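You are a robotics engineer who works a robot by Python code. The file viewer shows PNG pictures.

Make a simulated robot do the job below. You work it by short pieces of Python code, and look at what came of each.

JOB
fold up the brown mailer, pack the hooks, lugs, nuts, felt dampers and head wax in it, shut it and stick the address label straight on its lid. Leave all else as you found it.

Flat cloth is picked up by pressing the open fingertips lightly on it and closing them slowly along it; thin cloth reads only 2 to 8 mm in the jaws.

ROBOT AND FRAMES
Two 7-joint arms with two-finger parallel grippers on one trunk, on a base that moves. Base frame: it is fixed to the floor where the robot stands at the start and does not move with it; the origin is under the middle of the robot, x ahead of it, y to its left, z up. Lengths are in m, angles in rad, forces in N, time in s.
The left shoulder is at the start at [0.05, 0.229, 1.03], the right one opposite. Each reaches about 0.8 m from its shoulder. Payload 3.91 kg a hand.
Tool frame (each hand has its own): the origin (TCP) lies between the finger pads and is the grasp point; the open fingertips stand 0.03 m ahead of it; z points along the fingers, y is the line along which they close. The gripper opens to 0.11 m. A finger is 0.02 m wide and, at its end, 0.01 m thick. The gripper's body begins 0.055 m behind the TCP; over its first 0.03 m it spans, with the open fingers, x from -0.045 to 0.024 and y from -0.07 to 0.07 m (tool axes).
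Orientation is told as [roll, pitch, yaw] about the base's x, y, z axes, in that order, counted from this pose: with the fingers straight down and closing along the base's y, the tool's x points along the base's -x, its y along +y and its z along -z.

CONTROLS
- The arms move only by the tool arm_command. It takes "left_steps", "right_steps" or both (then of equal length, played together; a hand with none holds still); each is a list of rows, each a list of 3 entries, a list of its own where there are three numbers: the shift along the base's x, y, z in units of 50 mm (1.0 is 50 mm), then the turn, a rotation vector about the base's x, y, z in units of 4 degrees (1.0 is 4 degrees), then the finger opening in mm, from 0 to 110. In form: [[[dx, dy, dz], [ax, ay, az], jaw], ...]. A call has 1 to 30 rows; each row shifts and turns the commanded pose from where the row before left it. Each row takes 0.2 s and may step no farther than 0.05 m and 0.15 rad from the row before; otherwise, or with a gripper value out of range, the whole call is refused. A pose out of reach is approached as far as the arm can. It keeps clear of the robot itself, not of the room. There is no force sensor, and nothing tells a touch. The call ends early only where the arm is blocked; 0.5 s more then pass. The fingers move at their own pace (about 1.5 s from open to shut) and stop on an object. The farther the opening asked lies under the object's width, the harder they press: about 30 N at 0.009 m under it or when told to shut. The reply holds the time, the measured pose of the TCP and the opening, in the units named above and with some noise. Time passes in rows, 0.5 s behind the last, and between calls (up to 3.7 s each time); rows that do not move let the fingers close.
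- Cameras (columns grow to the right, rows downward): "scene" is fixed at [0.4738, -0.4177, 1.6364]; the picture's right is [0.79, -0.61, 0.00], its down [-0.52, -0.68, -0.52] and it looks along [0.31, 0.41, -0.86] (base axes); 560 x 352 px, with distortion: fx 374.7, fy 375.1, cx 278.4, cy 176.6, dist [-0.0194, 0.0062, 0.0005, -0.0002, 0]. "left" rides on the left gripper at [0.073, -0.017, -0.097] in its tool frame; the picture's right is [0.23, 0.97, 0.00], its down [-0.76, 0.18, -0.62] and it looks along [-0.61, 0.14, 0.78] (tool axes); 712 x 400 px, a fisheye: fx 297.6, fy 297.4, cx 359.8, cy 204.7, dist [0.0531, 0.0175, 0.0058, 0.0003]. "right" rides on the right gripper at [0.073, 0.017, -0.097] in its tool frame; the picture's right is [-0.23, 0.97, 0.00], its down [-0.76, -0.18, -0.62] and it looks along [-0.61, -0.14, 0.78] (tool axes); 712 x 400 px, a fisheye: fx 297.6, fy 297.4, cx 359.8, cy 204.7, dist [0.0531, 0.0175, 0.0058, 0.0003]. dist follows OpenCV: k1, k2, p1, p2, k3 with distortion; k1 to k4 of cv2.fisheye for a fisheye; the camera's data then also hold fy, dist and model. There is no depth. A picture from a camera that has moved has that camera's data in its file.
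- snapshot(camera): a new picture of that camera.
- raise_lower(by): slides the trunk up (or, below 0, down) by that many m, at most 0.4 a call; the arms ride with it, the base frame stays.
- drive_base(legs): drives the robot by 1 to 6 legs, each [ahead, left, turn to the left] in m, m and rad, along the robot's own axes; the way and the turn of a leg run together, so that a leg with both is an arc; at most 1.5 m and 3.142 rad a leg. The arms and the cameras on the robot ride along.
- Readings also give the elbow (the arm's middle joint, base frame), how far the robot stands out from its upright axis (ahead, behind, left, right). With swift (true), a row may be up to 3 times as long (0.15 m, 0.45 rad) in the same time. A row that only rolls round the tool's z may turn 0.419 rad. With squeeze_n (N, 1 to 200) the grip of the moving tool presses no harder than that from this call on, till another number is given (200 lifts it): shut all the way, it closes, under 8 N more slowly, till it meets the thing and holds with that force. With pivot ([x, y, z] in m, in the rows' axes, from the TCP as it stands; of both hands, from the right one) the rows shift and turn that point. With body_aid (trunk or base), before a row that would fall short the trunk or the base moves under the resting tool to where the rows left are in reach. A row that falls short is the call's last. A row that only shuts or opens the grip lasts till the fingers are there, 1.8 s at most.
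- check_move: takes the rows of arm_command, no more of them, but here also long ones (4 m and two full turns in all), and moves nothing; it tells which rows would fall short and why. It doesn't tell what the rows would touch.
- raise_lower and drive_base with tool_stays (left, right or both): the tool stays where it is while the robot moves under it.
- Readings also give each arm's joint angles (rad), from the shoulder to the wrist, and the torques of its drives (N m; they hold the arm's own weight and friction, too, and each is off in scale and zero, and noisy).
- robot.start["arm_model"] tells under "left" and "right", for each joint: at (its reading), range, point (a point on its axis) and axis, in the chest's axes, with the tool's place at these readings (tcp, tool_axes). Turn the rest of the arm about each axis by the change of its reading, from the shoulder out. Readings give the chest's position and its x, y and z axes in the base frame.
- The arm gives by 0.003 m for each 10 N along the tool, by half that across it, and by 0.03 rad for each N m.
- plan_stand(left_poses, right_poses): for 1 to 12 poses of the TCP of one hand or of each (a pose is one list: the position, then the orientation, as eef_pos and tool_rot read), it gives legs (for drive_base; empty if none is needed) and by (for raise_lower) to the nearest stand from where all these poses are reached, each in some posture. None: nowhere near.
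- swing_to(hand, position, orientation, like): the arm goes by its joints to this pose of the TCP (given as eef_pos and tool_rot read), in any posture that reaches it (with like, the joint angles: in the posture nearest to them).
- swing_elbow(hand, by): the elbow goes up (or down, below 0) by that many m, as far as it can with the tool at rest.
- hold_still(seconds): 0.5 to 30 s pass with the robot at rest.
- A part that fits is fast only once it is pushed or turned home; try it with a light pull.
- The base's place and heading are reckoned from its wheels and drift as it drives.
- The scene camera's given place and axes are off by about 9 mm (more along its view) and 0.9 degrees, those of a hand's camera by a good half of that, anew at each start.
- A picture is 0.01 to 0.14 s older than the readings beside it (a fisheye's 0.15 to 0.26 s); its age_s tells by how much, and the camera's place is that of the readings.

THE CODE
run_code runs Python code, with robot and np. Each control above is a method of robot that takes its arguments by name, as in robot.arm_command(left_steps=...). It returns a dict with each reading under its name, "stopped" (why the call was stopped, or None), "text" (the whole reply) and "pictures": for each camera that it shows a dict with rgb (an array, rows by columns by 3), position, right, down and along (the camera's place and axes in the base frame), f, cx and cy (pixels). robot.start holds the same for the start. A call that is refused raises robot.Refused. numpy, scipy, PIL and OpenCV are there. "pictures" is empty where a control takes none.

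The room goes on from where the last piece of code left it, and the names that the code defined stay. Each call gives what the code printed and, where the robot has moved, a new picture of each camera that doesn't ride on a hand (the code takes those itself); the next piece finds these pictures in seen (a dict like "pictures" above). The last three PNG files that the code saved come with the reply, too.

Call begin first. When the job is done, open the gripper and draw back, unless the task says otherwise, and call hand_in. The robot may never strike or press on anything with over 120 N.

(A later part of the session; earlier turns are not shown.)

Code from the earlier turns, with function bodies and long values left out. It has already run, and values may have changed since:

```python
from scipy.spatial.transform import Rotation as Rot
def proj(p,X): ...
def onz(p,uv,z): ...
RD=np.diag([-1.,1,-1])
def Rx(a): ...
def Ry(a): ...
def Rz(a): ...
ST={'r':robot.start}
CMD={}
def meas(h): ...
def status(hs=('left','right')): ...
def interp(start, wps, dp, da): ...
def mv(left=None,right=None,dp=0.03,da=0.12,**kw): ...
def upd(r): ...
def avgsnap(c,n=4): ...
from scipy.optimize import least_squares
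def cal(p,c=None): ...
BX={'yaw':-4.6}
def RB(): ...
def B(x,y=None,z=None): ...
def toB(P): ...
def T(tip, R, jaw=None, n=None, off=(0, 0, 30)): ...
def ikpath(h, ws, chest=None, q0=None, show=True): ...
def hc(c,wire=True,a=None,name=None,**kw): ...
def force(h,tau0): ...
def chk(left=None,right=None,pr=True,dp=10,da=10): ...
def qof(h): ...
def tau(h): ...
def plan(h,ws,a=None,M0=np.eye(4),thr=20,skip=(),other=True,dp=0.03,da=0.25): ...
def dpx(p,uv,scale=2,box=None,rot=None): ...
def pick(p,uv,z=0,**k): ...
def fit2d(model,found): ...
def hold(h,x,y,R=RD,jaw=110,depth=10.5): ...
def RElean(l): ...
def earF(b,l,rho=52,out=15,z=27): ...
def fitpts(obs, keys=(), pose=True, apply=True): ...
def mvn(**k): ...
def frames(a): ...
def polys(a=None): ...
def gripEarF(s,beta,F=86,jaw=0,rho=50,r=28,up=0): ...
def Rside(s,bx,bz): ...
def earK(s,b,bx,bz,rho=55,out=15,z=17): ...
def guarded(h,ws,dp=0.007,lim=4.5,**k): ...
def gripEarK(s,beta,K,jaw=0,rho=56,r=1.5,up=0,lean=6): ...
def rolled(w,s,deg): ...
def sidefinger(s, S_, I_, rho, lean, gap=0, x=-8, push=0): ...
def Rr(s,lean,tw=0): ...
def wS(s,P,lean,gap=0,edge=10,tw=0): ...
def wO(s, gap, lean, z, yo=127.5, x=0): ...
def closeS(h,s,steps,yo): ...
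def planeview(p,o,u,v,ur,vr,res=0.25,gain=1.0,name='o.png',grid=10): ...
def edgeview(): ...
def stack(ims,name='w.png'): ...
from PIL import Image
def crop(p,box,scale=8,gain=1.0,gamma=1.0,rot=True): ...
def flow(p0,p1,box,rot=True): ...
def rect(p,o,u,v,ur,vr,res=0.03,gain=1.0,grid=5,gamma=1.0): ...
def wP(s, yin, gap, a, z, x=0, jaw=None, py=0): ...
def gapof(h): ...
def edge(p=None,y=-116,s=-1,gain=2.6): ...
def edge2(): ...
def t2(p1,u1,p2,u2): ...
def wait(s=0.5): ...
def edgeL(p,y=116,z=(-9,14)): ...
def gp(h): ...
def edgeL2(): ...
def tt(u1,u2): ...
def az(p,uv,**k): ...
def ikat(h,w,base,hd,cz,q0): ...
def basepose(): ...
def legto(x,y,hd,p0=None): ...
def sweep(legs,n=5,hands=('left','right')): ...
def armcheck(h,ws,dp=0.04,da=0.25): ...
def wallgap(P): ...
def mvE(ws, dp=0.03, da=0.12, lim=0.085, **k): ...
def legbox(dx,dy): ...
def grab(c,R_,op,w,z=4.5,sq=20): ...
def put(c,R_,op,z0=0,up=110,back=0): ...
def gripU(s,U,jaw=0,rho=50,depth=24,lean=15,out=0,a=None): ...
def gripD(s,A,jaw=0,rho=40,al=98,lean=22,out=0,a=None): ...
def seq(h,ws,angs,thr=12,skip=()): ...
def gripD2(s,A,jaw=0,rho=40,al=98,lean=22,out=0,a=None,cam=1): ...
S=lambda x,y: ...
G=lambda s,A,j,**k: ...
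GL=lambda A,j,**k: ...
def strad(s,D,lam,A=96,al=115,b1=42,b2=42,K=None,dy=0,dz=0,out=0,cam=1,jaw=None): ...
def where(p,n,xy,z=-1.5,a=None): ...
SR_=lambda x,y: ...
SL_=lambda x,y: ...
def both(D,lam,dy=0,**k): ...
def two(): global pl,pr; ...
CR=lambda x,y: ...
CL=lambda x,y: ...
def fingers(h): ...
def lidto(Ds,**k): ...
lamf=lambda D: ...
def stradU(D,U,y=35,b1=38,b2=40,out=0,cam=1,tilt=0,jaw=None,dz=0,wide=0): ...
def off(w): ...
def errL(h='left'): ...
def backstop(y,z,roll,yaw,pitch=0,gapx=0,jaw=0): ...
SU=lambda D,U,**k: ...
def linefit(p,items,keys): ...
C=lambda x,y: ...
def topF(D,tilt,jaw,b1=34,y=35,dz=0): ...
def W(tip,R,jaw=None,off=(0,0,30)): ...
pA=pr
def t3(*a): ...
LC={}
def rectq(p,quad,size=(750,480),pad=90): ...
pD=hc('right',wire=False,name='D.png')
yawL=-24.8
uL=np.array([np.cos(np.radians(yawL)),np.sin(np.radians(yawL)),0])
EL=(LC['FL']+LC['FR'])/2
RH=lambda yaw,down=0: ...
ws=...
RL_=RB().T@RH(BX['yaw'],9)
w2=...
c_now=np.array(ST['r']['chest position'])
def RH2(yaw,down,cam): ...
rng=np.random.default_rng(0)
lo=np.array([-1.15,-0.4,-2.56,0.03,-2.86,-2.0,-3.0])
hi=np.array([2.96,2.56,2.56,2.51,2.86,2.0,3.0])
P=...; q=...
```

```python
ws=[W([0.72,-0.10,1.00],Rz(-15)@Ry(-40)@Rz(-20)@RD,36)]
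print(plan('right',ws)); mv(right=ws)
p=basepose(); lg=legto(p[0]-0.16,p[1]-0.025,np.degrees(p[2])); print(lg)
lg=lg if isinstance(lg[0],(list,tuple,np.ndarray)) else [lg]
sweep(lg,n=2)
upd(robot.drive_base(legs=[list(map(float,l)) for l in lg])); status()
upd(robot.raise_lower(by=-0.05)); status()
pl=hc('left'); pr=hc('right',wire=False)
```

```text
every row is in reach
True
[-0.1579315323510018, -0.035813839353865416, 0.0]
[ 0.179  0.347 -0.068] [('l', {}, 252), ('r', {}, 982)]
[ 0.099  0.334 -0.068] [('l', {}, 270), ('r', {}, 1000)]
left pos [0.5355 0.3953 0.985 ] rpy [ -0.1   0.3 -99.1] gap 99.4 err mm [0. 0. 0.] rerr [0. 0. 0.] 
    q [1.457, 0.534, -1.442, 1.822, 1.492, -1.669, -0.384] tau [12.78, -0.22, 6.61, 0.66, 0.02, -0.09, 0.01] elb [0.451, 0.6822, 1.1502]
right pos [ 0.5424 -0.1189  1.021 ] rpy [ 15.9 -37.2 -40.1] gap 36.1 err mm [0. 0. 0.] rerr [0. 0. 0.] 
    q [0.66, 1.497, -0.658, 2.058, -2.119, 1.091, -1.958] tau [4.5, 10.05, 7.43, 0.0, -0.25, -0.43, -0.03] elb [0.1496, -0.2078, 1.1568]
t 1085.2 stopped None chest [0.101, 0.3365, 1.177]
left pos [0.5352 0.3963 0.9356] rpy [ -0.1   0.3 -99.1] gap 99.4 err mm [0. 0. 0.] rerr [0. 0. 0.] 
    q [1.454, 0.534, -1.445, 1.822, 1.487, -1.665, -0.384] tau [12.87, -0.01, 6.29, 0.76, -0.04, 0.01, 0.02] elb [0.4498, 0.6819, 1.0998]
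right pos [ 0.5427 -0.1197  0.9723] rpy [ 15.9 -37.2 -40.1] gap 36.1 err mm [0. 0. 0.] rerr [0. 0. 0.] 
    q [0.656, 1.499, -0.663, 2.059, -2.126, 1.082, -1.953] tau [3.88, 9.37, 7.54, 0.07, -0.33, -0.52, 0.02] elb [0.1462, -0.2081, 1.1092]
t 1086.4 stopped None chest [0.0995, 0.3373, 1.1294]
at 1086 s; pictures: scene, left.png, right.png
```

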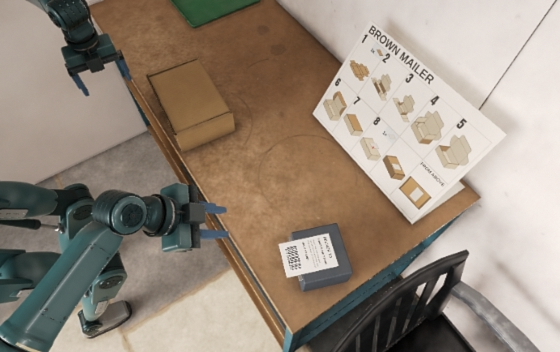

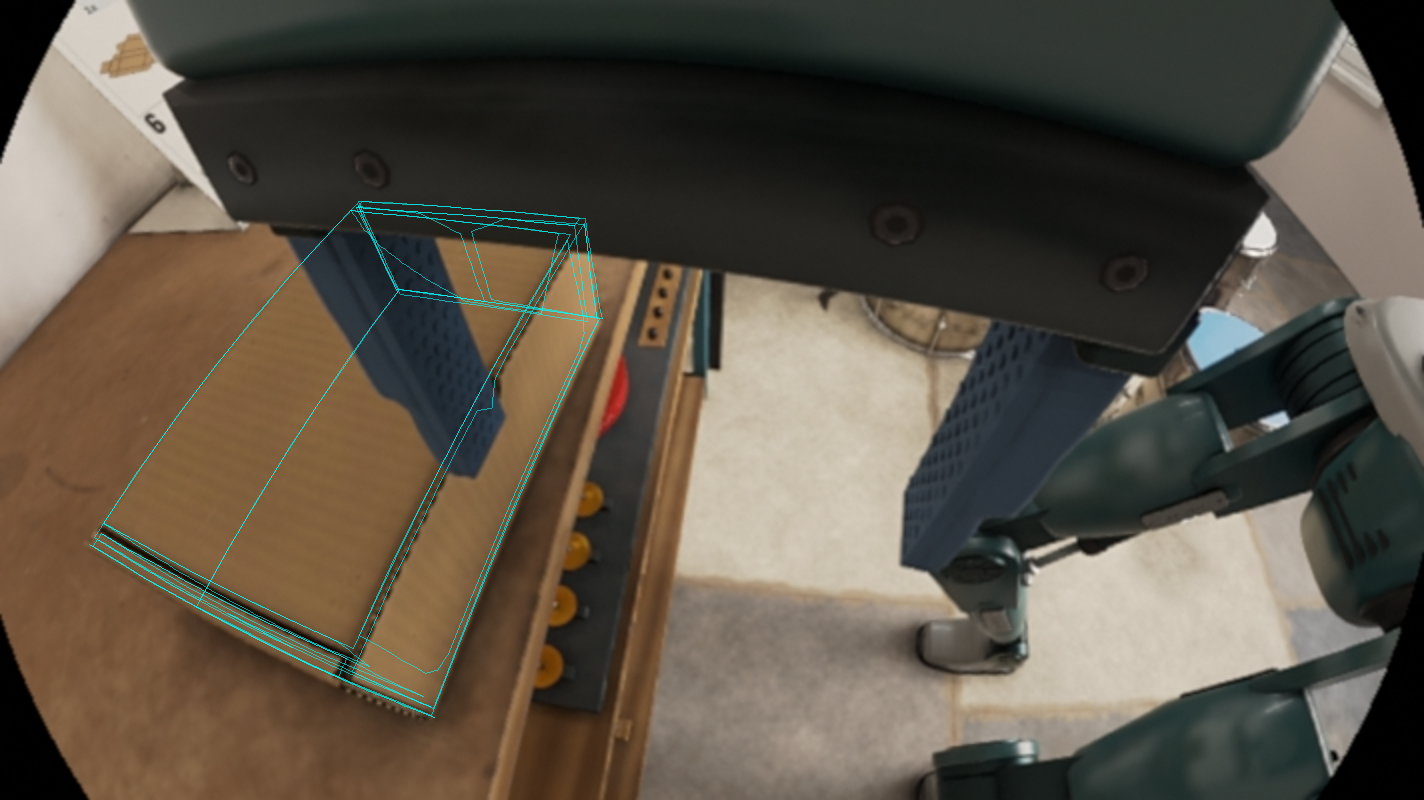

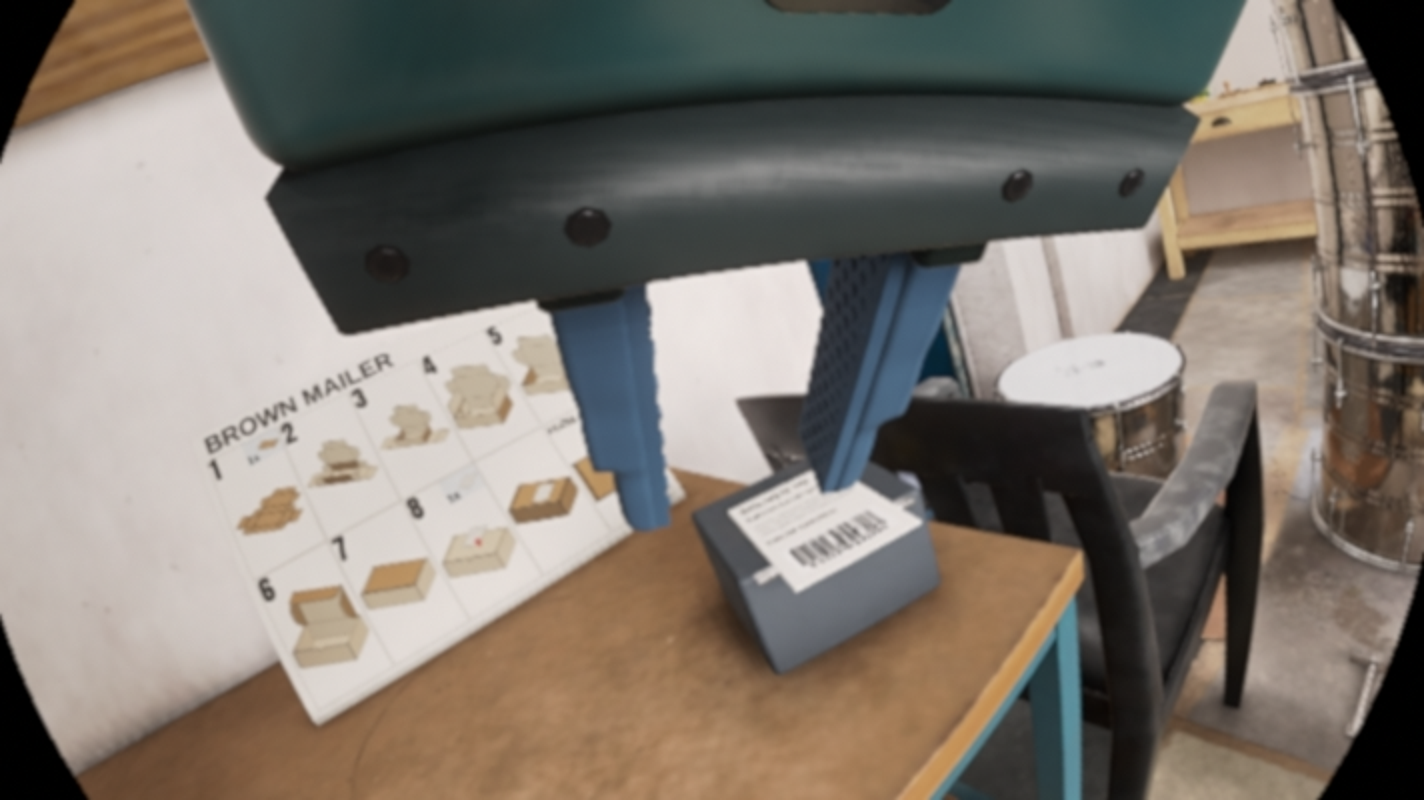

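```python
print('stack foot',onz(cal(pA),dpx(pA,(1200,540)),0.0).round(2),onz(cal(pr),dpx(pr,(1325,530)),0.0).round(2))
print('stack rim',t3((pA,(1322,345)),(pr,(1320,330))))
mv(right=W([0.53,-0.10,1.04],CMD['right'][1],36))
wS=W(EL-0.11*uL+[0,0.03,0.20],RH(yawL,5),36)
q,e,mg,PP=ikpath('right',[wS],q0=np.array([0.1,1.1,-0.7,1.8,2.1,0.9,0.7]),show=True)[0]
eul=lambda R: Rot.from_matrix(R@RD.T).as_euler('xyz')
print(eul(CMD['right'][1]),ST['r']['right_tool_rot'],eul(wS[1]),wS[0])
```

```text
stack foot [ 0.24 -1.34  0.  ] [ 0.34 -1.43  0.  ]
stack rim (array([ 0.3625, -1.3955,  0.5114]), array([0.014, 0.014]))
r [-0.06  2.01 -0.51  2.38  2.81  1.15  0.74] err 0.0000 mg 0.06 elb [-486. -574.  487.] wr [-316. -421.  292.]
[ 0.278 -0.65  -0.7  ] [0.278, -0.65, -0.7] [ 1.4835 -0.     -2.0036] [ 0.5008 -0.1362  1.0391]
at 1088 s; pictures: scene
```

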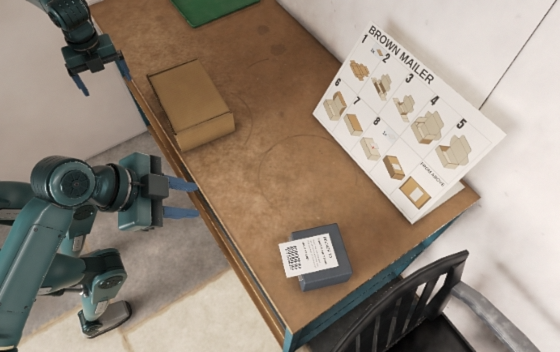

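```python
wS=(np.array([0.62,-0.07,1.01]),RH(-20,5),36,None)
q,e,mg,PP=ikpath('right',[wS],q0=np.array([0.1,1.1,-0.7,1.8,2.1,0.9,0.7]),show=True)[0]
q,e,mg,PP=ikpath('right',[wS],q0=np.array([0.1,0.8,-0.4,1.9,2.1,0.9,0.5]),show=True)[0]
try:
    upd(robot.swing_to(hand='right',position=[float(v) for v in wS[0]],orientation=[float(v) for v in eul(wS[1])],like=[float(v) for v in q]))
except robot.Refused as ex: print('refused',ex)
status()
path=[W(EL-0.04*uL+[0,0,0.06],RH(yawL),36),W(EL-0.035*uL,RH(yawL),36),W(EL+0.014*uL,RH(yawL),36),W(EL+0.014*uL+[0,0,0.06],RH(yawL),36),T([-42,-200,140],RB().T@RH(BX['yaw'],3),36),T([-42,-20,130],RB().T@RH(BX['yaw'],9),36),T([-42,-20,93],RB().T@RH(BX['yaw'],9),36)]
chk(right=path)
```

```text
r [ 0.56  1.16 -0.75  2.08  2.86  1.03 -0.1 ] err 0.0108 mg 0.00 elb [-427. -563.  258.] wr [-213. -352.  263.]
r [ 0.5   1.14 -0.68  2.08  2.86  1.03 -0.14] err 0.0111 mg 0.00 elb [-430. -560.  248.] wr [-213. -352.  263.]
left pos [0.5351 0.3962 0.9352] rpy [ -0.1   0.3 -99.1] gap 99.4 err mm [0. 0. 0.] rerr [0. 0. 0.] 
    q [1.445, 0.534, -1.442, 1.822, 1.48, -1.667, -0.384] tau [13.66, -0.35, 6.23, 0.58, 0.04, -0.07, 0.01] elb [0.4494, 0.6825, 1.1006]
right pos [ 0.6196 -0.0699  1.0099] rpy [  85.    -0.2 -109.8] gap 36.1 err mm [0. 0. 0.] rerr [0. 0. 0.] 
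    q [1.475, 1.269, -1.829, 2.082, -0.244, -1.119, -2.866] tau [6.44, 1.29, 7.76, 1.11, -0.58, -0.24, 0.1] elb [0.2227, -0.1919, 1.1137]
t 1091.7 stopped None chest [0.0994, 0.3356, 1.1318]
every row is in reach
at 1092 s; pictures: scene
```

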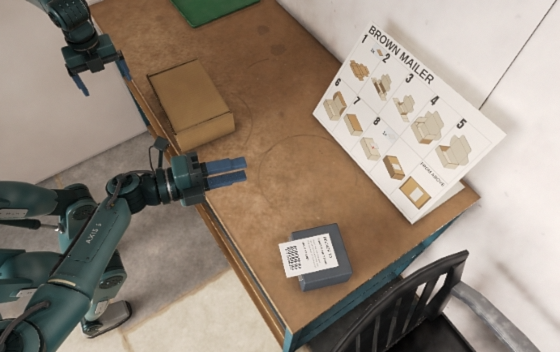

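```python
P=interp(CMD['right'],path,0.06,0.3)
for w,(q,e,mg,PP) in zip(P,ikpath('right',P,q0=qof('right'),show=False)): print(w[0].round(3),q.round(2),'e%.3f m%.2f'%(e,mg),B(PP[3]).round(2))
mv(right=[W(EL-0.05*uL+[0,0,0.06],RH(yawL),36),W(EL-0.03*uL+[0,0,0.012],RH(yawL),36)],dp=0.02)
pr=hc('right',wire=False); status()
```

```text
[ 0.601 -0.112  0.972] [ 1.38  1.33 -1.87  2.02 -0.43 -1.08 -2.7 ] e0.000 m0.30 [ 0.2  -0.2   1.11]
[ 0.583 -0.154  0.934] [ 1.11  1.38 -1.71  1.92 -0.62 -1.04 -2.55] e0.000 m0.45 [ 0.18 -0.2   1.09]
[ 0.564 -0.196  0.897] [ 0.87  1.38 -1.58  1.79 -0.79 -1.03 -2.37] e0.000 m0.63 [ 0.17 -0.2   1.08]
[ 0.566 -0.197  0.866] [ 0.78  1.32 -1.54  1.7  -0.84 -1.05 -2.32] e0.000 m0.69 [ 0.18 -0.2   1.06]
[ 0.569 -0.198  0.836] [ 0.72  1.25 -1.52  1.6  -0.9  -1.06 -2.26] e0.000 m0.74 [ 0.19 -0.19  1.04]
[ 0.613 -0.218  0.836] [ 0.8   1.15 -1.52  1.41 -0.89 -0.94 -2.23] e0.000 m0.78 [ 0.22 -0.18  1.03]
[ 0.613 -0.218  0.897] [ 0.95  1.28 -1.58  1.58 -0.77 -0.91 -2.35] e0.000 m0.65 [ 0.2  -0.19  1.07]
[ 0.612 -0.161  0.898] [ 1.02  1.25 -1.68  1.72 -0.72 -1.01 -2.44] e0.000 m0.56 [ 0.21 -0.19  1.07]
[ 0.611 -0.105  0.9  ] [ 1.1   1.2  -1.77  1.83 -0.67 -1.11 -2.52] e0.000 m0.48 [ 0.23 -0.19  1.07]
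[ 0.609 -0.048  0.901] [ 1.17  1.12 -1.86  1.92 -0.63 -1.22 -2.58] e0.000 m0.42 [ 0.25 -0.18  1.07]
[0.608 0.009 0.903] [ 1.23  1.01 -1.95  1.98 -0.58 -1.33 -2.62] e0.000 m0.38 [ 0.28 -0.16  1.06]
[0.606 0.066 0.904] [ 1.29  0.87 -2.02  2.01 -0.52 -1.44 -2.65] e0.000 m0.35 [ 0.32 -0.13  1.06]
[0.605 0.123 0.906] [ 1.34  0.71 -2.08  2.01 -0.45 -1.54 -2.65] e0.000 m0.35 [ 0.36 -0.1   1.06]
[0.612 0.167 0.904] [ 1.39  0.54 -2.12  1.96 -0.32 -1.62 -2.63] e0.000 m0.37 [ 0.39 -0.06  1.07]
[0.619 0.212 0.902] [ 1.44  0.37 -2.14  1.88 -0.18 -1.66 -2.59] e0.000 m0.35 [ 0.42 -0.01  1.08]
[0.627 0.256 0.9  ] [ 1.47  0.2  -2.16  1.79 -0.04 -1.67 -2.55] e0.000 m0.34 [0.43 0.04 1.09]
[0.634 0.3   0.899] [ 1.49  0.06 -2.16  1.67  0.08 -1.65 -2.54] e0.000 m0.35 [0.44 0.08 1.1 ]
[0.634 0.3   0.862] [ 1.35  0.07 -2.13  1.58 -0.04 -1.63 -2.56] e0.000 m0.38 [0.43 0.08 1.05]
left pos [0.5352 0.3962 0.9353] rpy [ -0.1   0.3 -99.1] gap 99.4 err mm [0.1 0.  0.1] rerr [0. 0. 0.] 
    q [1.445, 0.534, -1.442, 1.822, 1.48, -1.665, -0.384] tau [12.83, -0.34, 6.33, 0.18, 0.05, -0.05, 0.0] elb [0.4504, 0.6828, 1.1012]
right pos [ 0.5742 -0.1997  0.8502] rpy [  89.9    0.1 -114.9] gap 36.1 err mm [0.9 0.  1.7] rerr [ 0.1  0.1 -0.1] 
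    q [1.122, 1.248, -1.997, 1.623, -0.803, -1.131, -2.187] tau [5.33, 5.93, 6.65, 0.45, -0.26, -0.68, -0.06] elb [0.2149, -0.1891, 1.0726]
t 1094.5 stopped None chest [0.0994, 0.3356, 1.1321]
at 1095 s; pictures: scene, right.png
```

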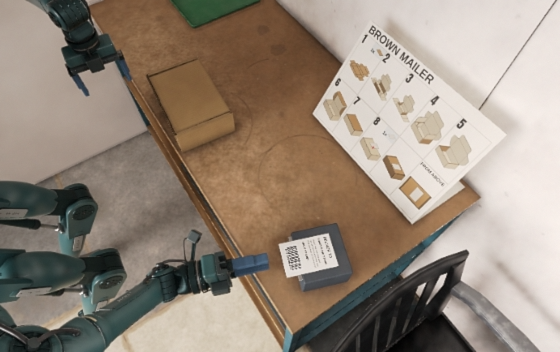

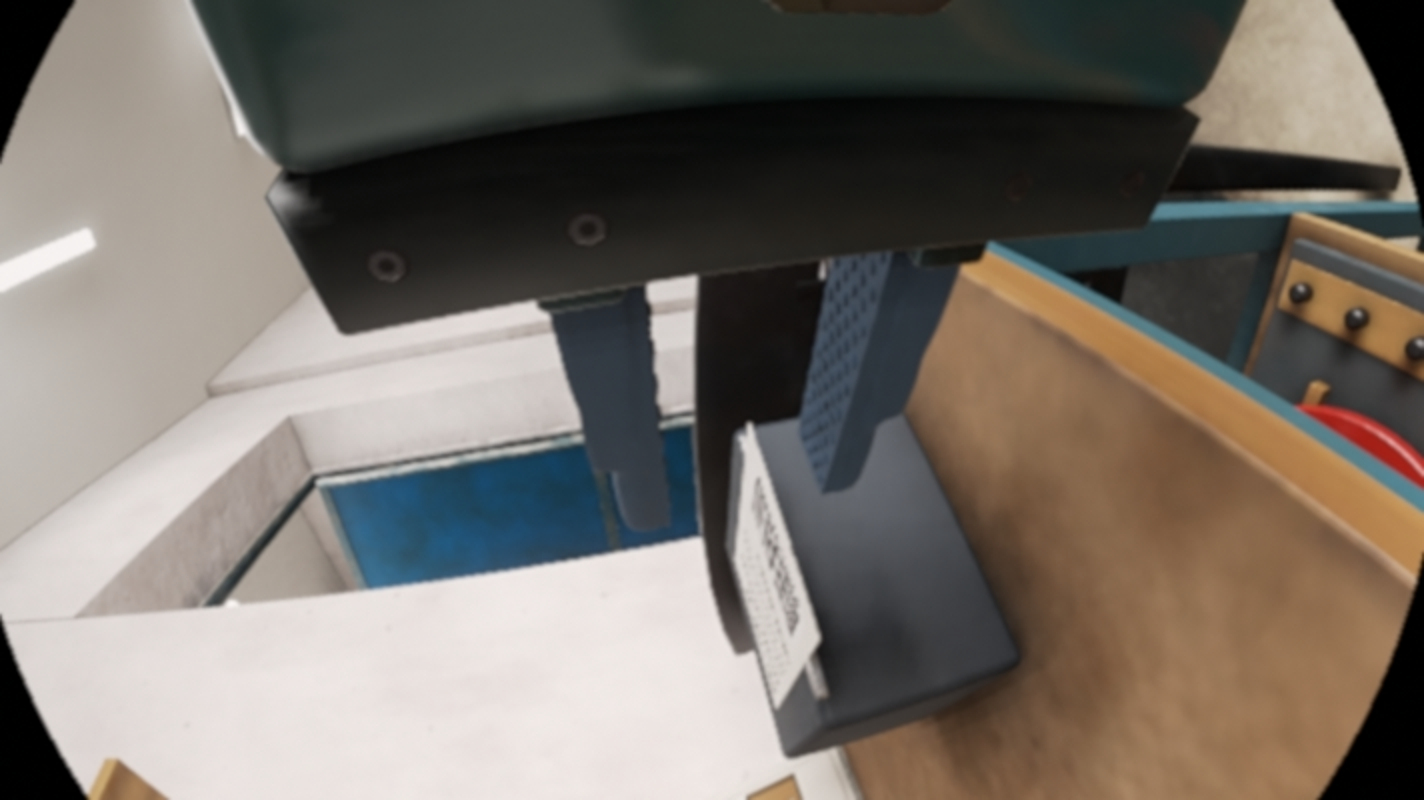

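```python
def labpts(c,yaw,pitch=0,roll=0):
    R=Rz(yaw)@Ry(pitch)@Rx(roll)
    return {k:c+R@np.array(v)/1000 for k,v in dict(FL=(0,38,0),FR=(0,-38,0),BL=(114,38,0),BR=(114,-38,0)).items()}
def fitlab(obs,c0,y0,free=(1,1,1,1,0,0),p0=0):
    f=np.array(free,bool)
    def full(x): v=np.zeros(6); v[f]=x; return v
    def res(x):
        v=full(x); L=labpts(c0+v[:3]/1000,y0+v[3],p0+v[4],v[5]); return np.ravel([proj(cal(p),L[k])-dpx(p,u) for p,k,u in obs])
    s=least_squares(res,np.zeros(f.sum())); v=full(s.x); print('d',v.round(1),'px',np.linalg.norm(s.fun.reshape(-1,2),axis=1).round(1)); return v
obs=[(pr,'FL',(822,640)),(pr,'FR',(750,423)),(pr,'BL',(781,706)),(pr,'BR',(727,545))]
v=fitlab(obs,EL,yawL); v2=fitlab(obs,EL,yawL,(1,1,1,0,0,0)); v3=fitlab(obs,EL,yawL,(1,1,1,0,1,1))
print('printer foot z',[onz(cal(pr),dpx(pr,(1018,661)),z).round(3) for z in (0.761,0.765,0.77)])
Image.fromarray(crop(pr,(330,190,520,390),5)).save('r.png')
```

```text
d [ 1.3  0.7 -3.1 -1.6  0.   0. ] px [1.  1.8 3.8 4.5]
d [ 1.  -0.5 -3.1  0.   0.   0. ] px [1.4 2.  2.5 6.5]
d [ 1.3 -0.8 -3.1  0.  -0.  -1.2] px [1.8 2.1 1.8 6.3]
printer foot z [array([ 0.684, -0.186,  0.761]), array([ 0.678, -0.183,  0.765]), array([ 0.671, -0.179,  0.77 ])]
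at 1095 s; pictures: r.png
```

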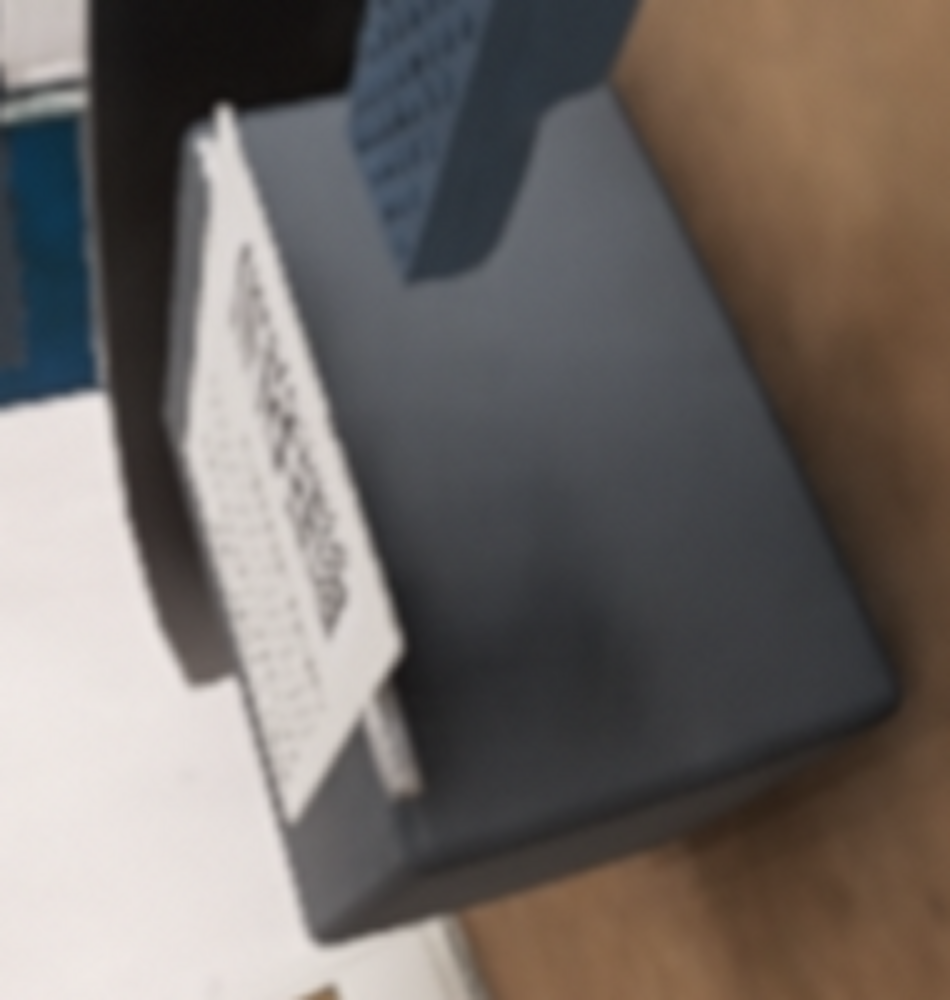

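```python
C=lambda x,y:((330+x/5)*2,(190+y/5)*2)
obs=[(pr,'FL',C(405,652)),(pr,'FR',C(224,100)),(pr,'BL',C(292,825)),(pr,'BR',C(183,452))]
v=fitlab(obs,EL,yawL); v2=fitlab(obs,EL,yawL,(1,1,1,0,0,0)); v3=fitlab(obs,EL,yawL,(1,1,1,0,1,1))
for u in ((965,277),(1130,372),(1300,488),(1410,572)): print([onz(cal(pr),dpx(pr,u),z).round(4) for z in (0.759,0.762)])
print('corner by two views',t3((pr,(963,275)),(pA,(993,637))))
w=W(EL+v2[:3]/1000+0.013*uL,RH(yawL),0); print('body corners',[(w[0]+w[1]@np.array([x,-0.07,-0.055])).round(4) for x in (0.024,-0.045)])
```

```text
d [ 0.   1.5 -2.5  0.6  0.   0. ] px [0.2 0.3 0.6 1.2]
d [ 0.1  1.9 -2.5  0.   0.   0. ] px [0.8 0.3 0.4 1.8]
d [ 0.4  1.7 -2.6  0.  -0.2 -0.3] px [0.7 0.5 0.5 1.5]
[array([ 0.5703, -0.2514,  0.759 ]), array([ 0.5688, -0.2472,  0.762 ])]
[array([ 0.573 , -0.1792,  0.759 ]), array([ 0.5715, -0.1769,  0.762 ])]
[array([ 0.5756, -0.1317,  0.759 ]), array([ 0.574 , -0.1307,  0.762 ])]
[array([ 0.5771, -0.1077,  0.759 ]), array([ 0.5755, -0.1073,  0.762 ])]
corner by two views (array([ 0.5804, -0.3587,  0.7043]), array([0.0276, 0.0276]))
body corners [array([ 0.5726, -0.171 ,  0.764 ]), array([ 0.5437, -0.2336,  0.764 ])]
at 1095 s; pictures: none, as the robot has not moved
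```

```python
EL2=EL+v[:3]/1000; yawL2=yawL+0.3; uL=np.array([np.cos(np.radians(yawL2)),np.sin(np.radians(yawL2)),0])
Rg=RH(yawL2,1.5)
mv(right=W(EL2-0.012*uL,Rg,20),dp=0.008)
e=(meas('right')[0]-CMD['right'][0]); print(e*1e3)
mv(right=W(EL2+0.013*uL-e*0.7,Rg,20),dp=0.006)
tip=meas('right')[0]+0.03*meas('right')[1][:,2]; print('tip err',((tip-EL2-0.013*uL)*1e3).round(1))
p1=avgsnap('right',3)
mv(right=(CMD['right'][0],CMD['right'][1],0,None),squeeze_n=20); print('gap',gp('right'))
pr=avgsnap('right',3); status()
Image.fromarray(np.hstack([crop(p1,(300,130,480,400),3),crop(pr,(300,130,480,400),3)])).save('r.png')
```

```text
[ 0.4287  0.9258 -0.0173]
tip err [-0.3  0.5  0.6]
gap 0.0
left pos [0.535  0.3964 0.9353] rpy [ -0.1   0.3 -99.1] gap 99.4 err mm [-0.1  0.2  0.1] rerr [0. 0. 0.] 
    q [1.445, 0.534, -1.442, 1.822, 1.48, -1.665, -0.384] tau [12.99, -0.21, 6.45, 0.62, 0.05, -0.03, 0.0] elb [0.4504, 0.6828, 1.1012]
right pos [ 0.6121 -0.217   0.8363] rpy [  88.6    0.2 -114.8] gap 0.0 err mm [ 0.1 -0.1  1.5] rerr [ 0.2 -0.2 -0.3] 
    q [1.119, 1.148, -1.969, 1.433, -0.778, -1.025, -2.131] tau [4.9, 5.06, 4.78, 0.13, -0.15, -0.42, 0.12] elb [0.241, -0.1789, 1.0639]
t 1098.1 stopped None chest [0.0992, 0.3357, 1.1321]
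at 1098 s; pictures: scene, r.png
```

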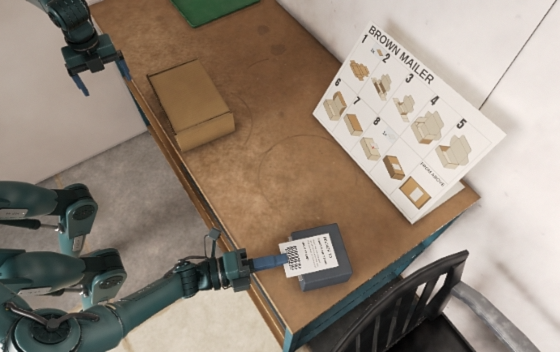

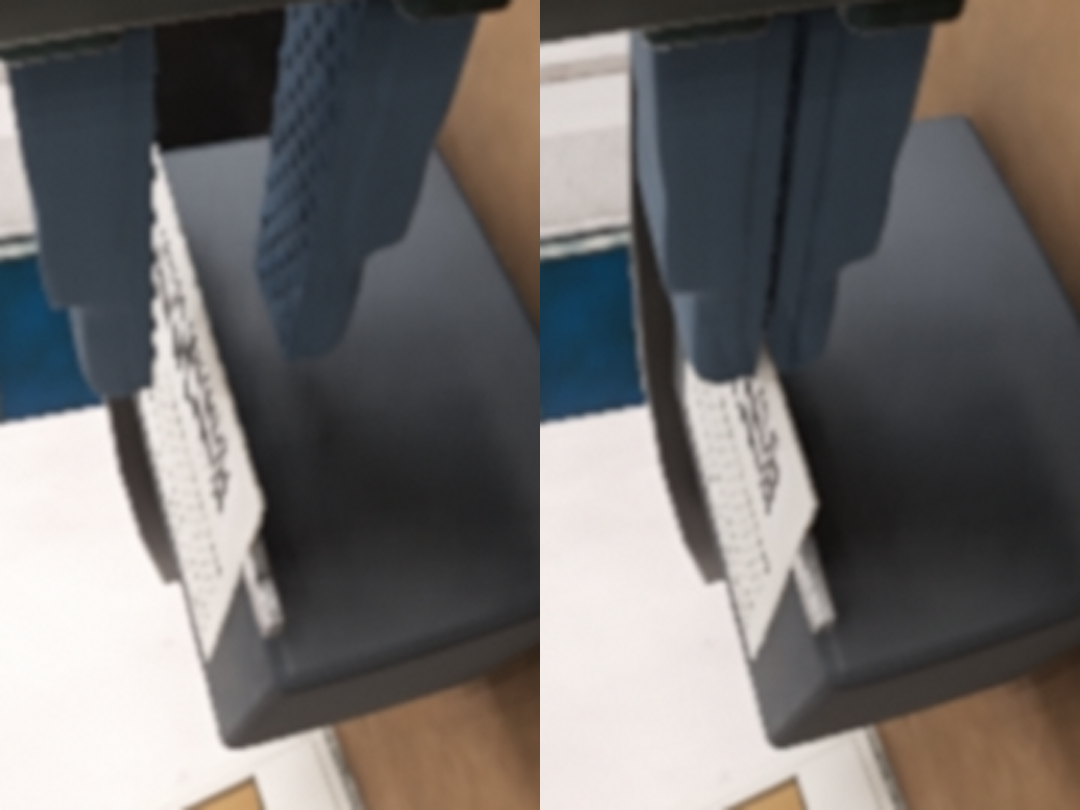

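```python
G0=CMD['right'][0].copy(); t0=tau('right')
for dz,db in ((0.004,0.0),(0.008,0.002),(0.014,0.005)):
    mv(right=(G0+[0,0,dz]-db*uL,Rg,0,None),dp=0.003); e=(meas('right')[0]-CMD['right'][0])*1e3; print(dz,force('right',t0).round(1),e.round(1))
    if np.linalg.norm(e)>4.5: break
pr=hc('right',wire=False)
```

```text
0.004 [-0.2 -0.8  3.1] [-0.3 -0.5  0.4]
0.008 [ 3.8 -1.4  0.3] [ 0.7 -0.4 -0.1]
0.014 [-1.1  0.   3.7] [-0.1  1.4 -0.9]
at 1101 s; pictures: scene, right.png
```

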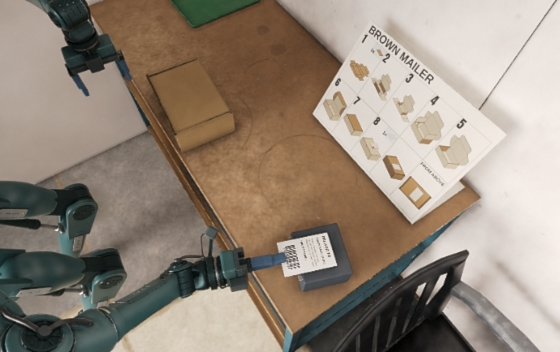

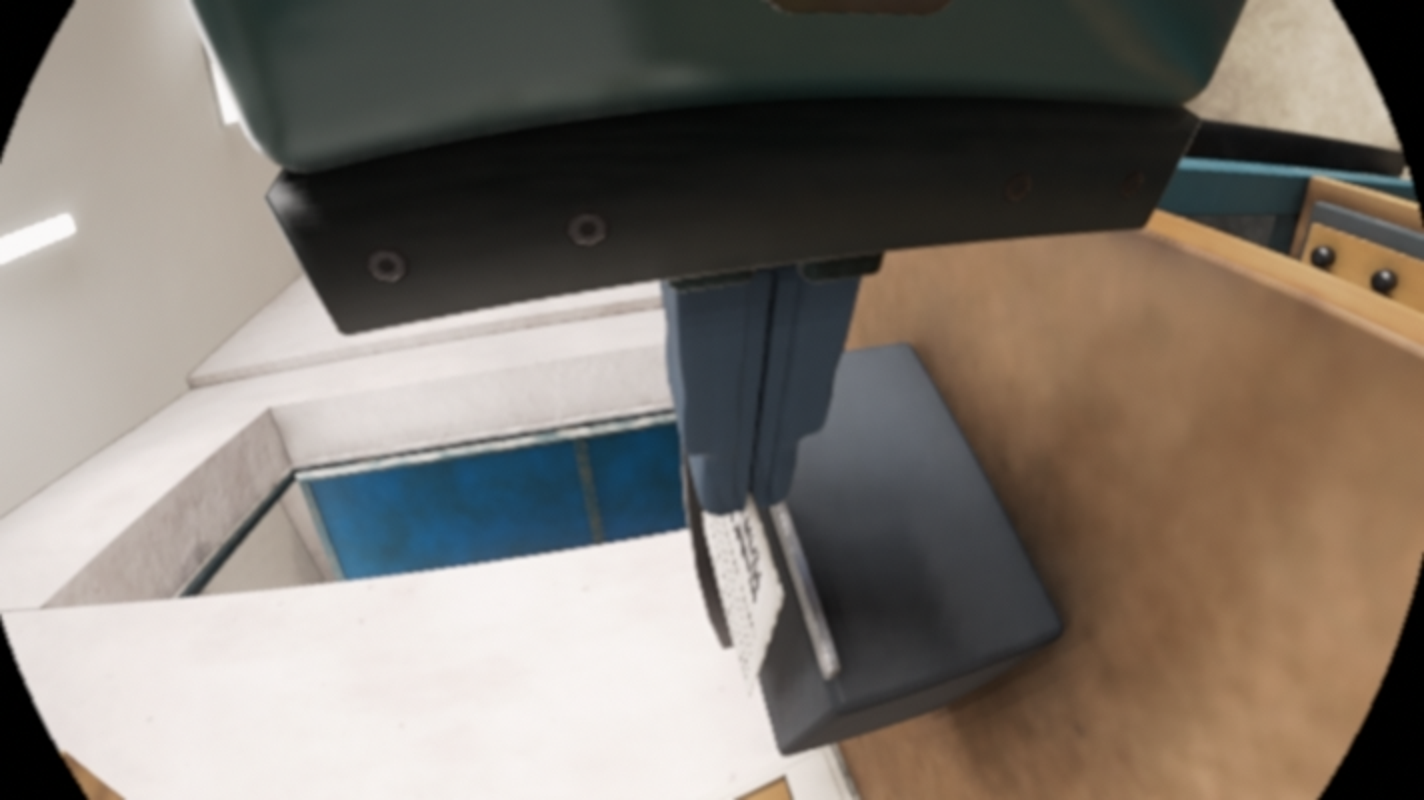

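```python
mv(right=(G0+[0,0,0.07]-0.02*uL,Rg,0,None),dp=0.012)
wl=[T([-60,70,215],Ry(-10)@Rz(-90)@RD,104),T([15,50,200],Ry(-20)@Rz(-90)@RD,104)]
print(plan('left',wl)); mvE(wl)
RLb=lambda down=8,yaw=0,roll=0: Rz(yaw)@Rx(roll)@Ry(-90+down)@Rz(-90)@RD
wr=[T([-50,-230,150],RLb(3),0),T([-43,-20,125],RLb(8),0)]
ok=plan('right',wr)
if ok: mv(right=wr,dp=0.02)
pl=hc('left'); pr=hc('right'); status()
```

```text
every row is in reach
True
elbow gaps [337, 366, 391]
every row is in reach
left pos [0.7226 0.358  0.9924] rpy [ 20.2  -0.2 -99.1] gap 103.7 err mm [2.2 0.5 0.2] rerr [-0.3 -0.1  0.1] 
    q [1.569, 0.272, -1.431, 1.182, 1.265, -1.456, -0.756] tau [16.33, -0.14, 5.9, 0.59, -0.21, 0.22, 0.01] elb [0.4727, 0.6033, 1.1325]
right pos [0.6331 0.2983 0.8949] rpy [ 82.    0.1 -99.5] gap 0.0 err mm [ 0.2 -2.3  1.7] rerr [ 0.  -0.1 -0.4] 
    q [1.189, 0.194, -1.836, 1.67, -0.258, -1.642, -2.848] tau [8.32, -1.69, 6.71, 2.55, -0.71, -0.14, 0.07] elb [0.4141, 0.0447, 1.0119]
t 1111.3 stopped None chest [0.0995, 0.3355, 1.1304]
at 1111 s; pictures: scene, left.png, right.png
```

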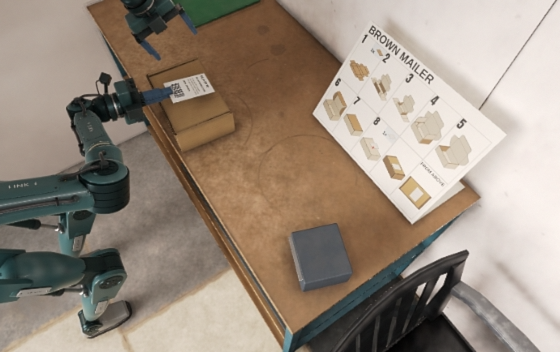

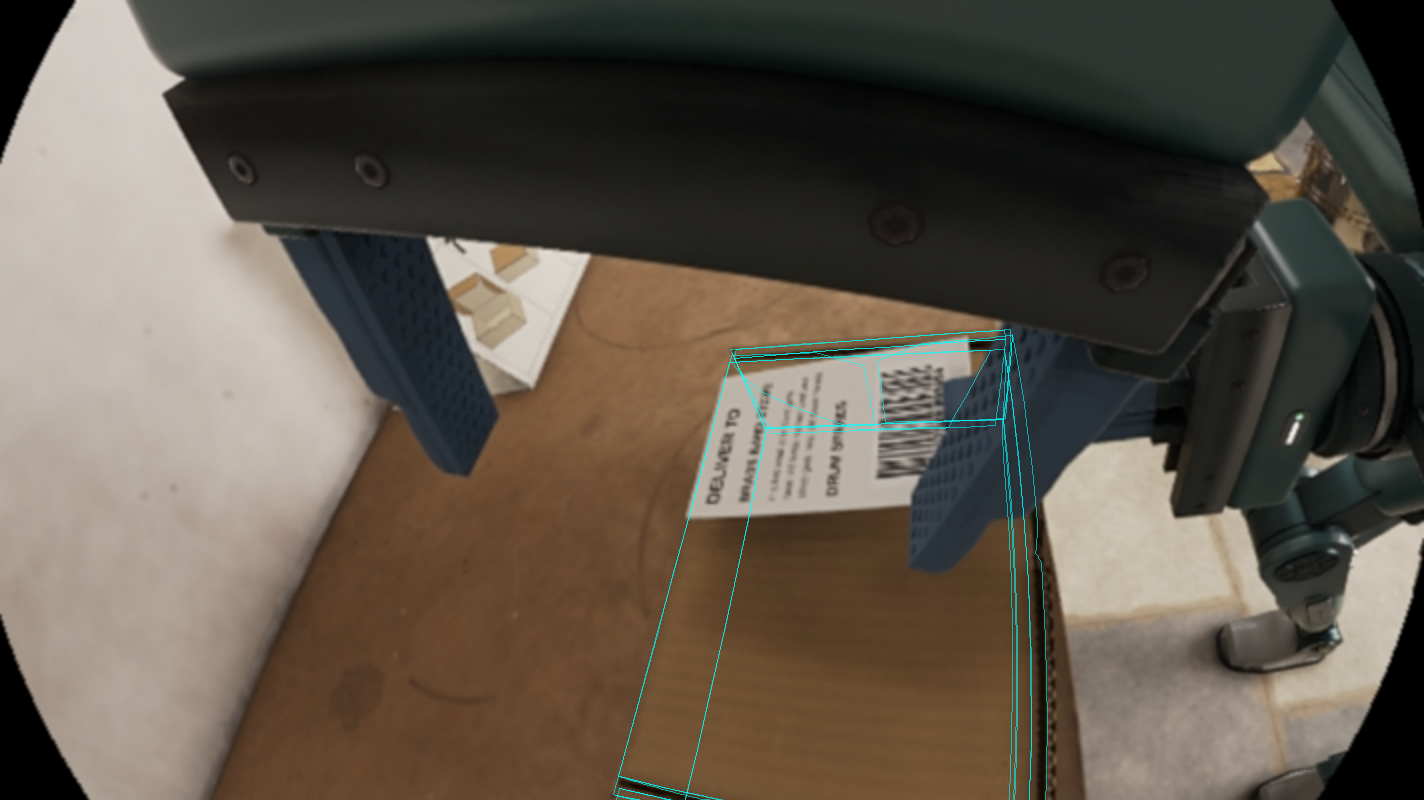

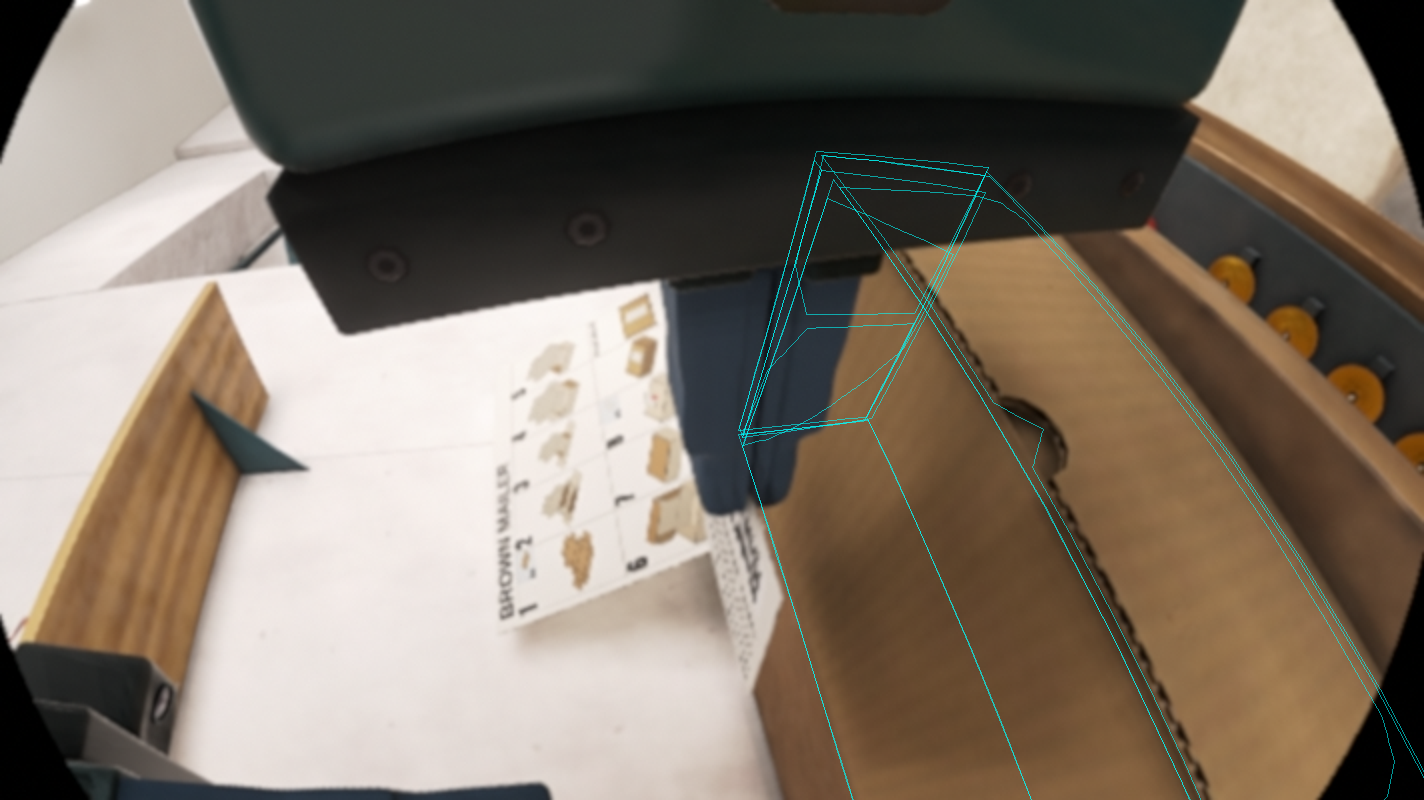

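```python
mvE(T([-5,45,205],Ry(-20)@Rz(-90)@RD,0)); wait() if False else None
upd(robot.hold_still(seconds=1.0))
pl=avgsnap('left',4); pr=avgsnap('right',4)
Image.fromarray(crop(pl,(280,150,560,400),4,gain=1.4)).save('l.png')
Image.fromarray(crop(pr,(330,110,620,400),3,gain=1.4)).save('r.png')
```

```text
elbow gaps [380]
at 1113 s; pictures: scene, l.png, r.png
```

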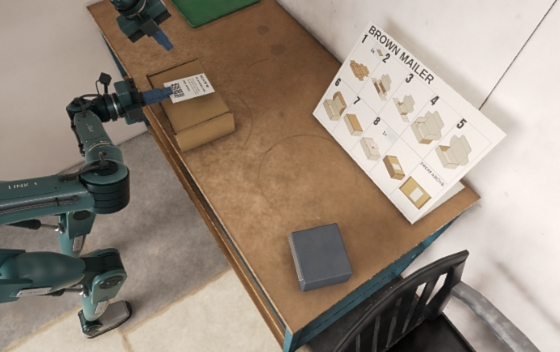

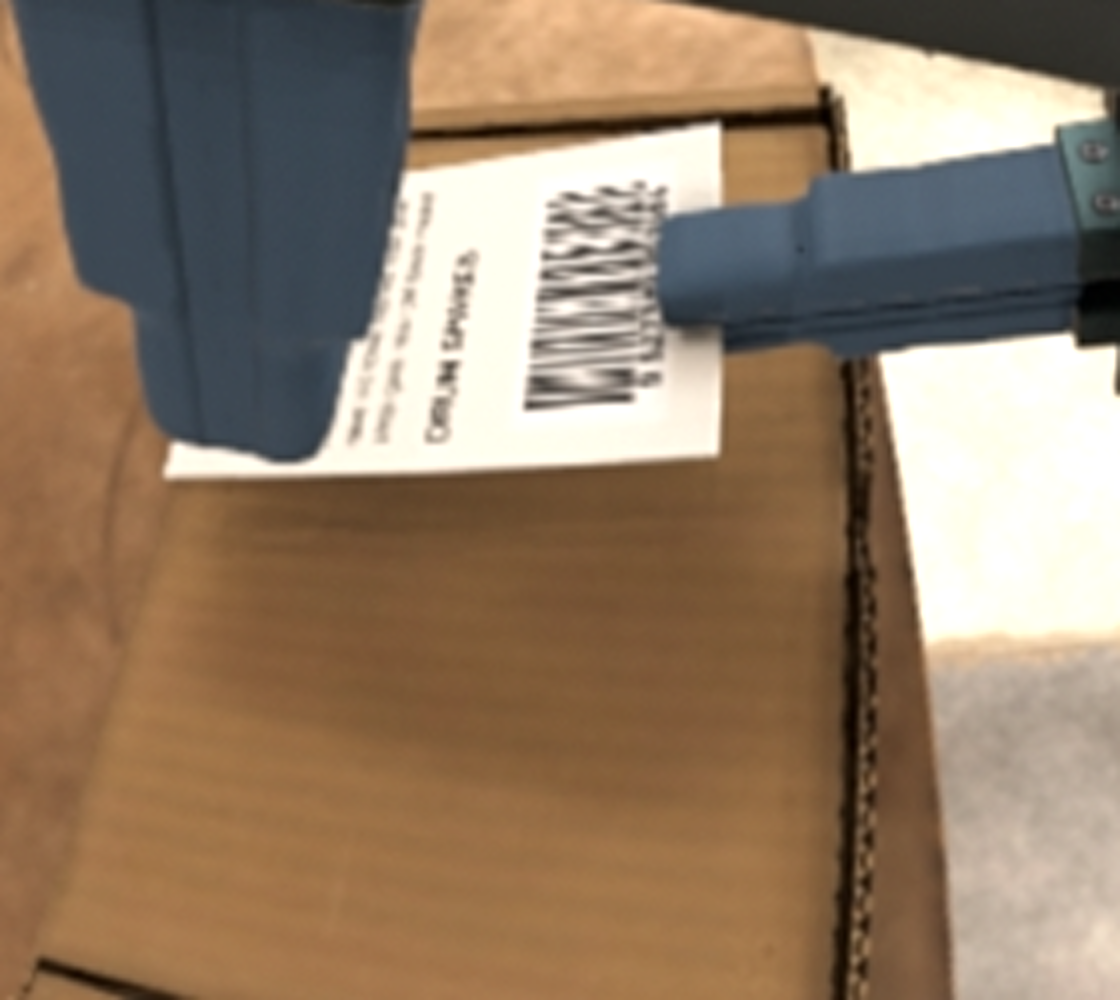

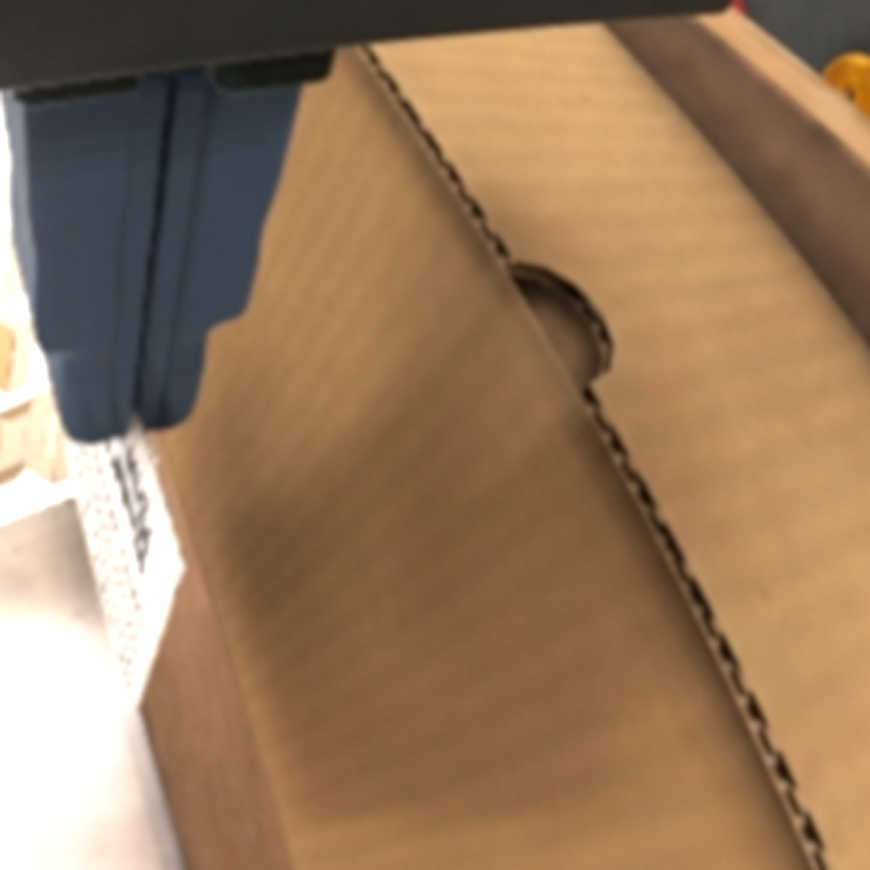

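```python
CLf=lambda x,y:((280+x/4)*2,(150+y/4)*2); CRf=lambda x,y:((330+x/3)*2,(110+y/3)*2)
print('lid right gap',pick(pl,CLf(415,134),77).round(1),pick(pl,CLf(820,116),77).round(1))
print('lid left gap',pick(pl,CLf(42,962),77).round(1),pick(pl,CLf(165,997),77).round(1))
print('front gap',[pick(pl,CLf(*u),75).round(1) for u in ((833,140),(850,400),(851,620),(841,980))])
print('rear edge',[pick(pl,CLf(*u),77).round(1) for u in ((165,515),(115,680),(40,935))])
p,R=meas('right')[:2]; c0=p+R[:,2]*0.017; y0=np.degrees(np.arctan2(R[1,2],R[0,2])); p0=np.degrees(-np.arcsin(R[2,2])); print('hand',toB(c0).round(1),y0-BX['yaw'],p0)
oL=[(pl,'FR',CLf(720,123)),(pl,'FL',CLf(719,455)),(pl,'BL',CLf(164,477))]; oR=[(pr,'FL',CRf(186,568)),(pr,'BL',CRf(135,712))]
for o,fr in ((oL,(1,1,1,1,0,0)),(oL,(1,1,0,1,0,0)),(oR,(0,0,1,0,1,0)),(oL+oR,(1,1,1,1,1,0))):
    v=fitlab(o,c0,y0,fr,p0); L=labpts(c0+v[:3]/1000,y0+v[3],p0+v[4]); print({k:toB(x).round(1) for k,x in L.items()},'yaw',round(y0+v[3]-BX['yaw'],2))
print('right cam: notch ends',[pick(pr,CRf(*u),76).round(1) for u in ((512,262),(590,392),(370,50),(820,865))],'foot',[pick(pr,CRf(*u),-3).round(1) for u in ((612,28),(868,345))])
```

```text
lid right gap [  34.8 -113.7   77. ] [ -78.  -111.3   77. ]
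lid left gap [ 75.8 116.   77. ] [ 46.3 115.9  77. ]
front gap [array([ -80.9, -104.4,   75. ]), array([-80.5, -27.3,  75. ]), array([-79.7,  23.8,  75. ]), array([-80.1,  93.2,  75. ])]
rear edge [array([78.1,  8. , 77. ]), array([78.3, 50.8, 77. ]), array([ 78.2, 110.5,  77. ])]
hand [-55.3 -22.1 128.5] -0.2788223063484079 7.83784823468458
d [ 0.7 -1.1  2.2  0.6  0.   0. ] px [0.2 0.2 0.2]
{'FL': array([-54.6,  15. , 130.7]), 'FR': array([-54.2, -61. , 130.7]), 'BL': array([ 58.3,  15.7, 115.1]), 'BR': array([ 58.8, -60.3, 115.1])} yaw 0.33
d [ 1.  -2.4  0.   0.7  0.   0. ] px [1.  0.2 1. ]
{'FL': array([-54.2,  13.7, 128.5]), 'FR': array([-53.7, -62.3, 128.5]), 'BL': array([ 58.7,  14.5, 112.9]), 'BR': array([ 59.2, -61.5, 112.9])} yaw 0.4
d [ 0.   0.  -0.6  0.   0.6  0. ] px [0.3 0.8]
{'FL': array([-55.1,  15.9, 127.8]), 'FR': array([-55.5, -60.1, 127.8]), 'BL': array([ 57.6,  15.4, 111.1]), 'BR': array([ 57.3, -60.6, 111.1])} yaw -0.28
d [ 1.2 -1.3 -0.7  0.   0.4  0. ] px [2.3 2.  1.5 2.1 0.9]
{'FL': array([-53.7,  14.9, 127.8]), 'FR': array([-54. , -61.1, 127.8]), 'BL': array([ 59.1,  14.4, 111.4]), 'BR': array([ 58.8, -61.6, 111.4])} yaw -0.23
right cam: notch ends [array([-85. ,  -7.6,  76. ]), array([-84.8,  15.3,  76. ]), array([-85.3, -57.3,  76. ]), array([-83.3,  80. ,  76. ])] foot [array([-82.7, -72.5,  -3. ]), array([-81.4,  18.4,  -3. ])]
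at 1113 s; pictures: none, as the robot has not moved
```

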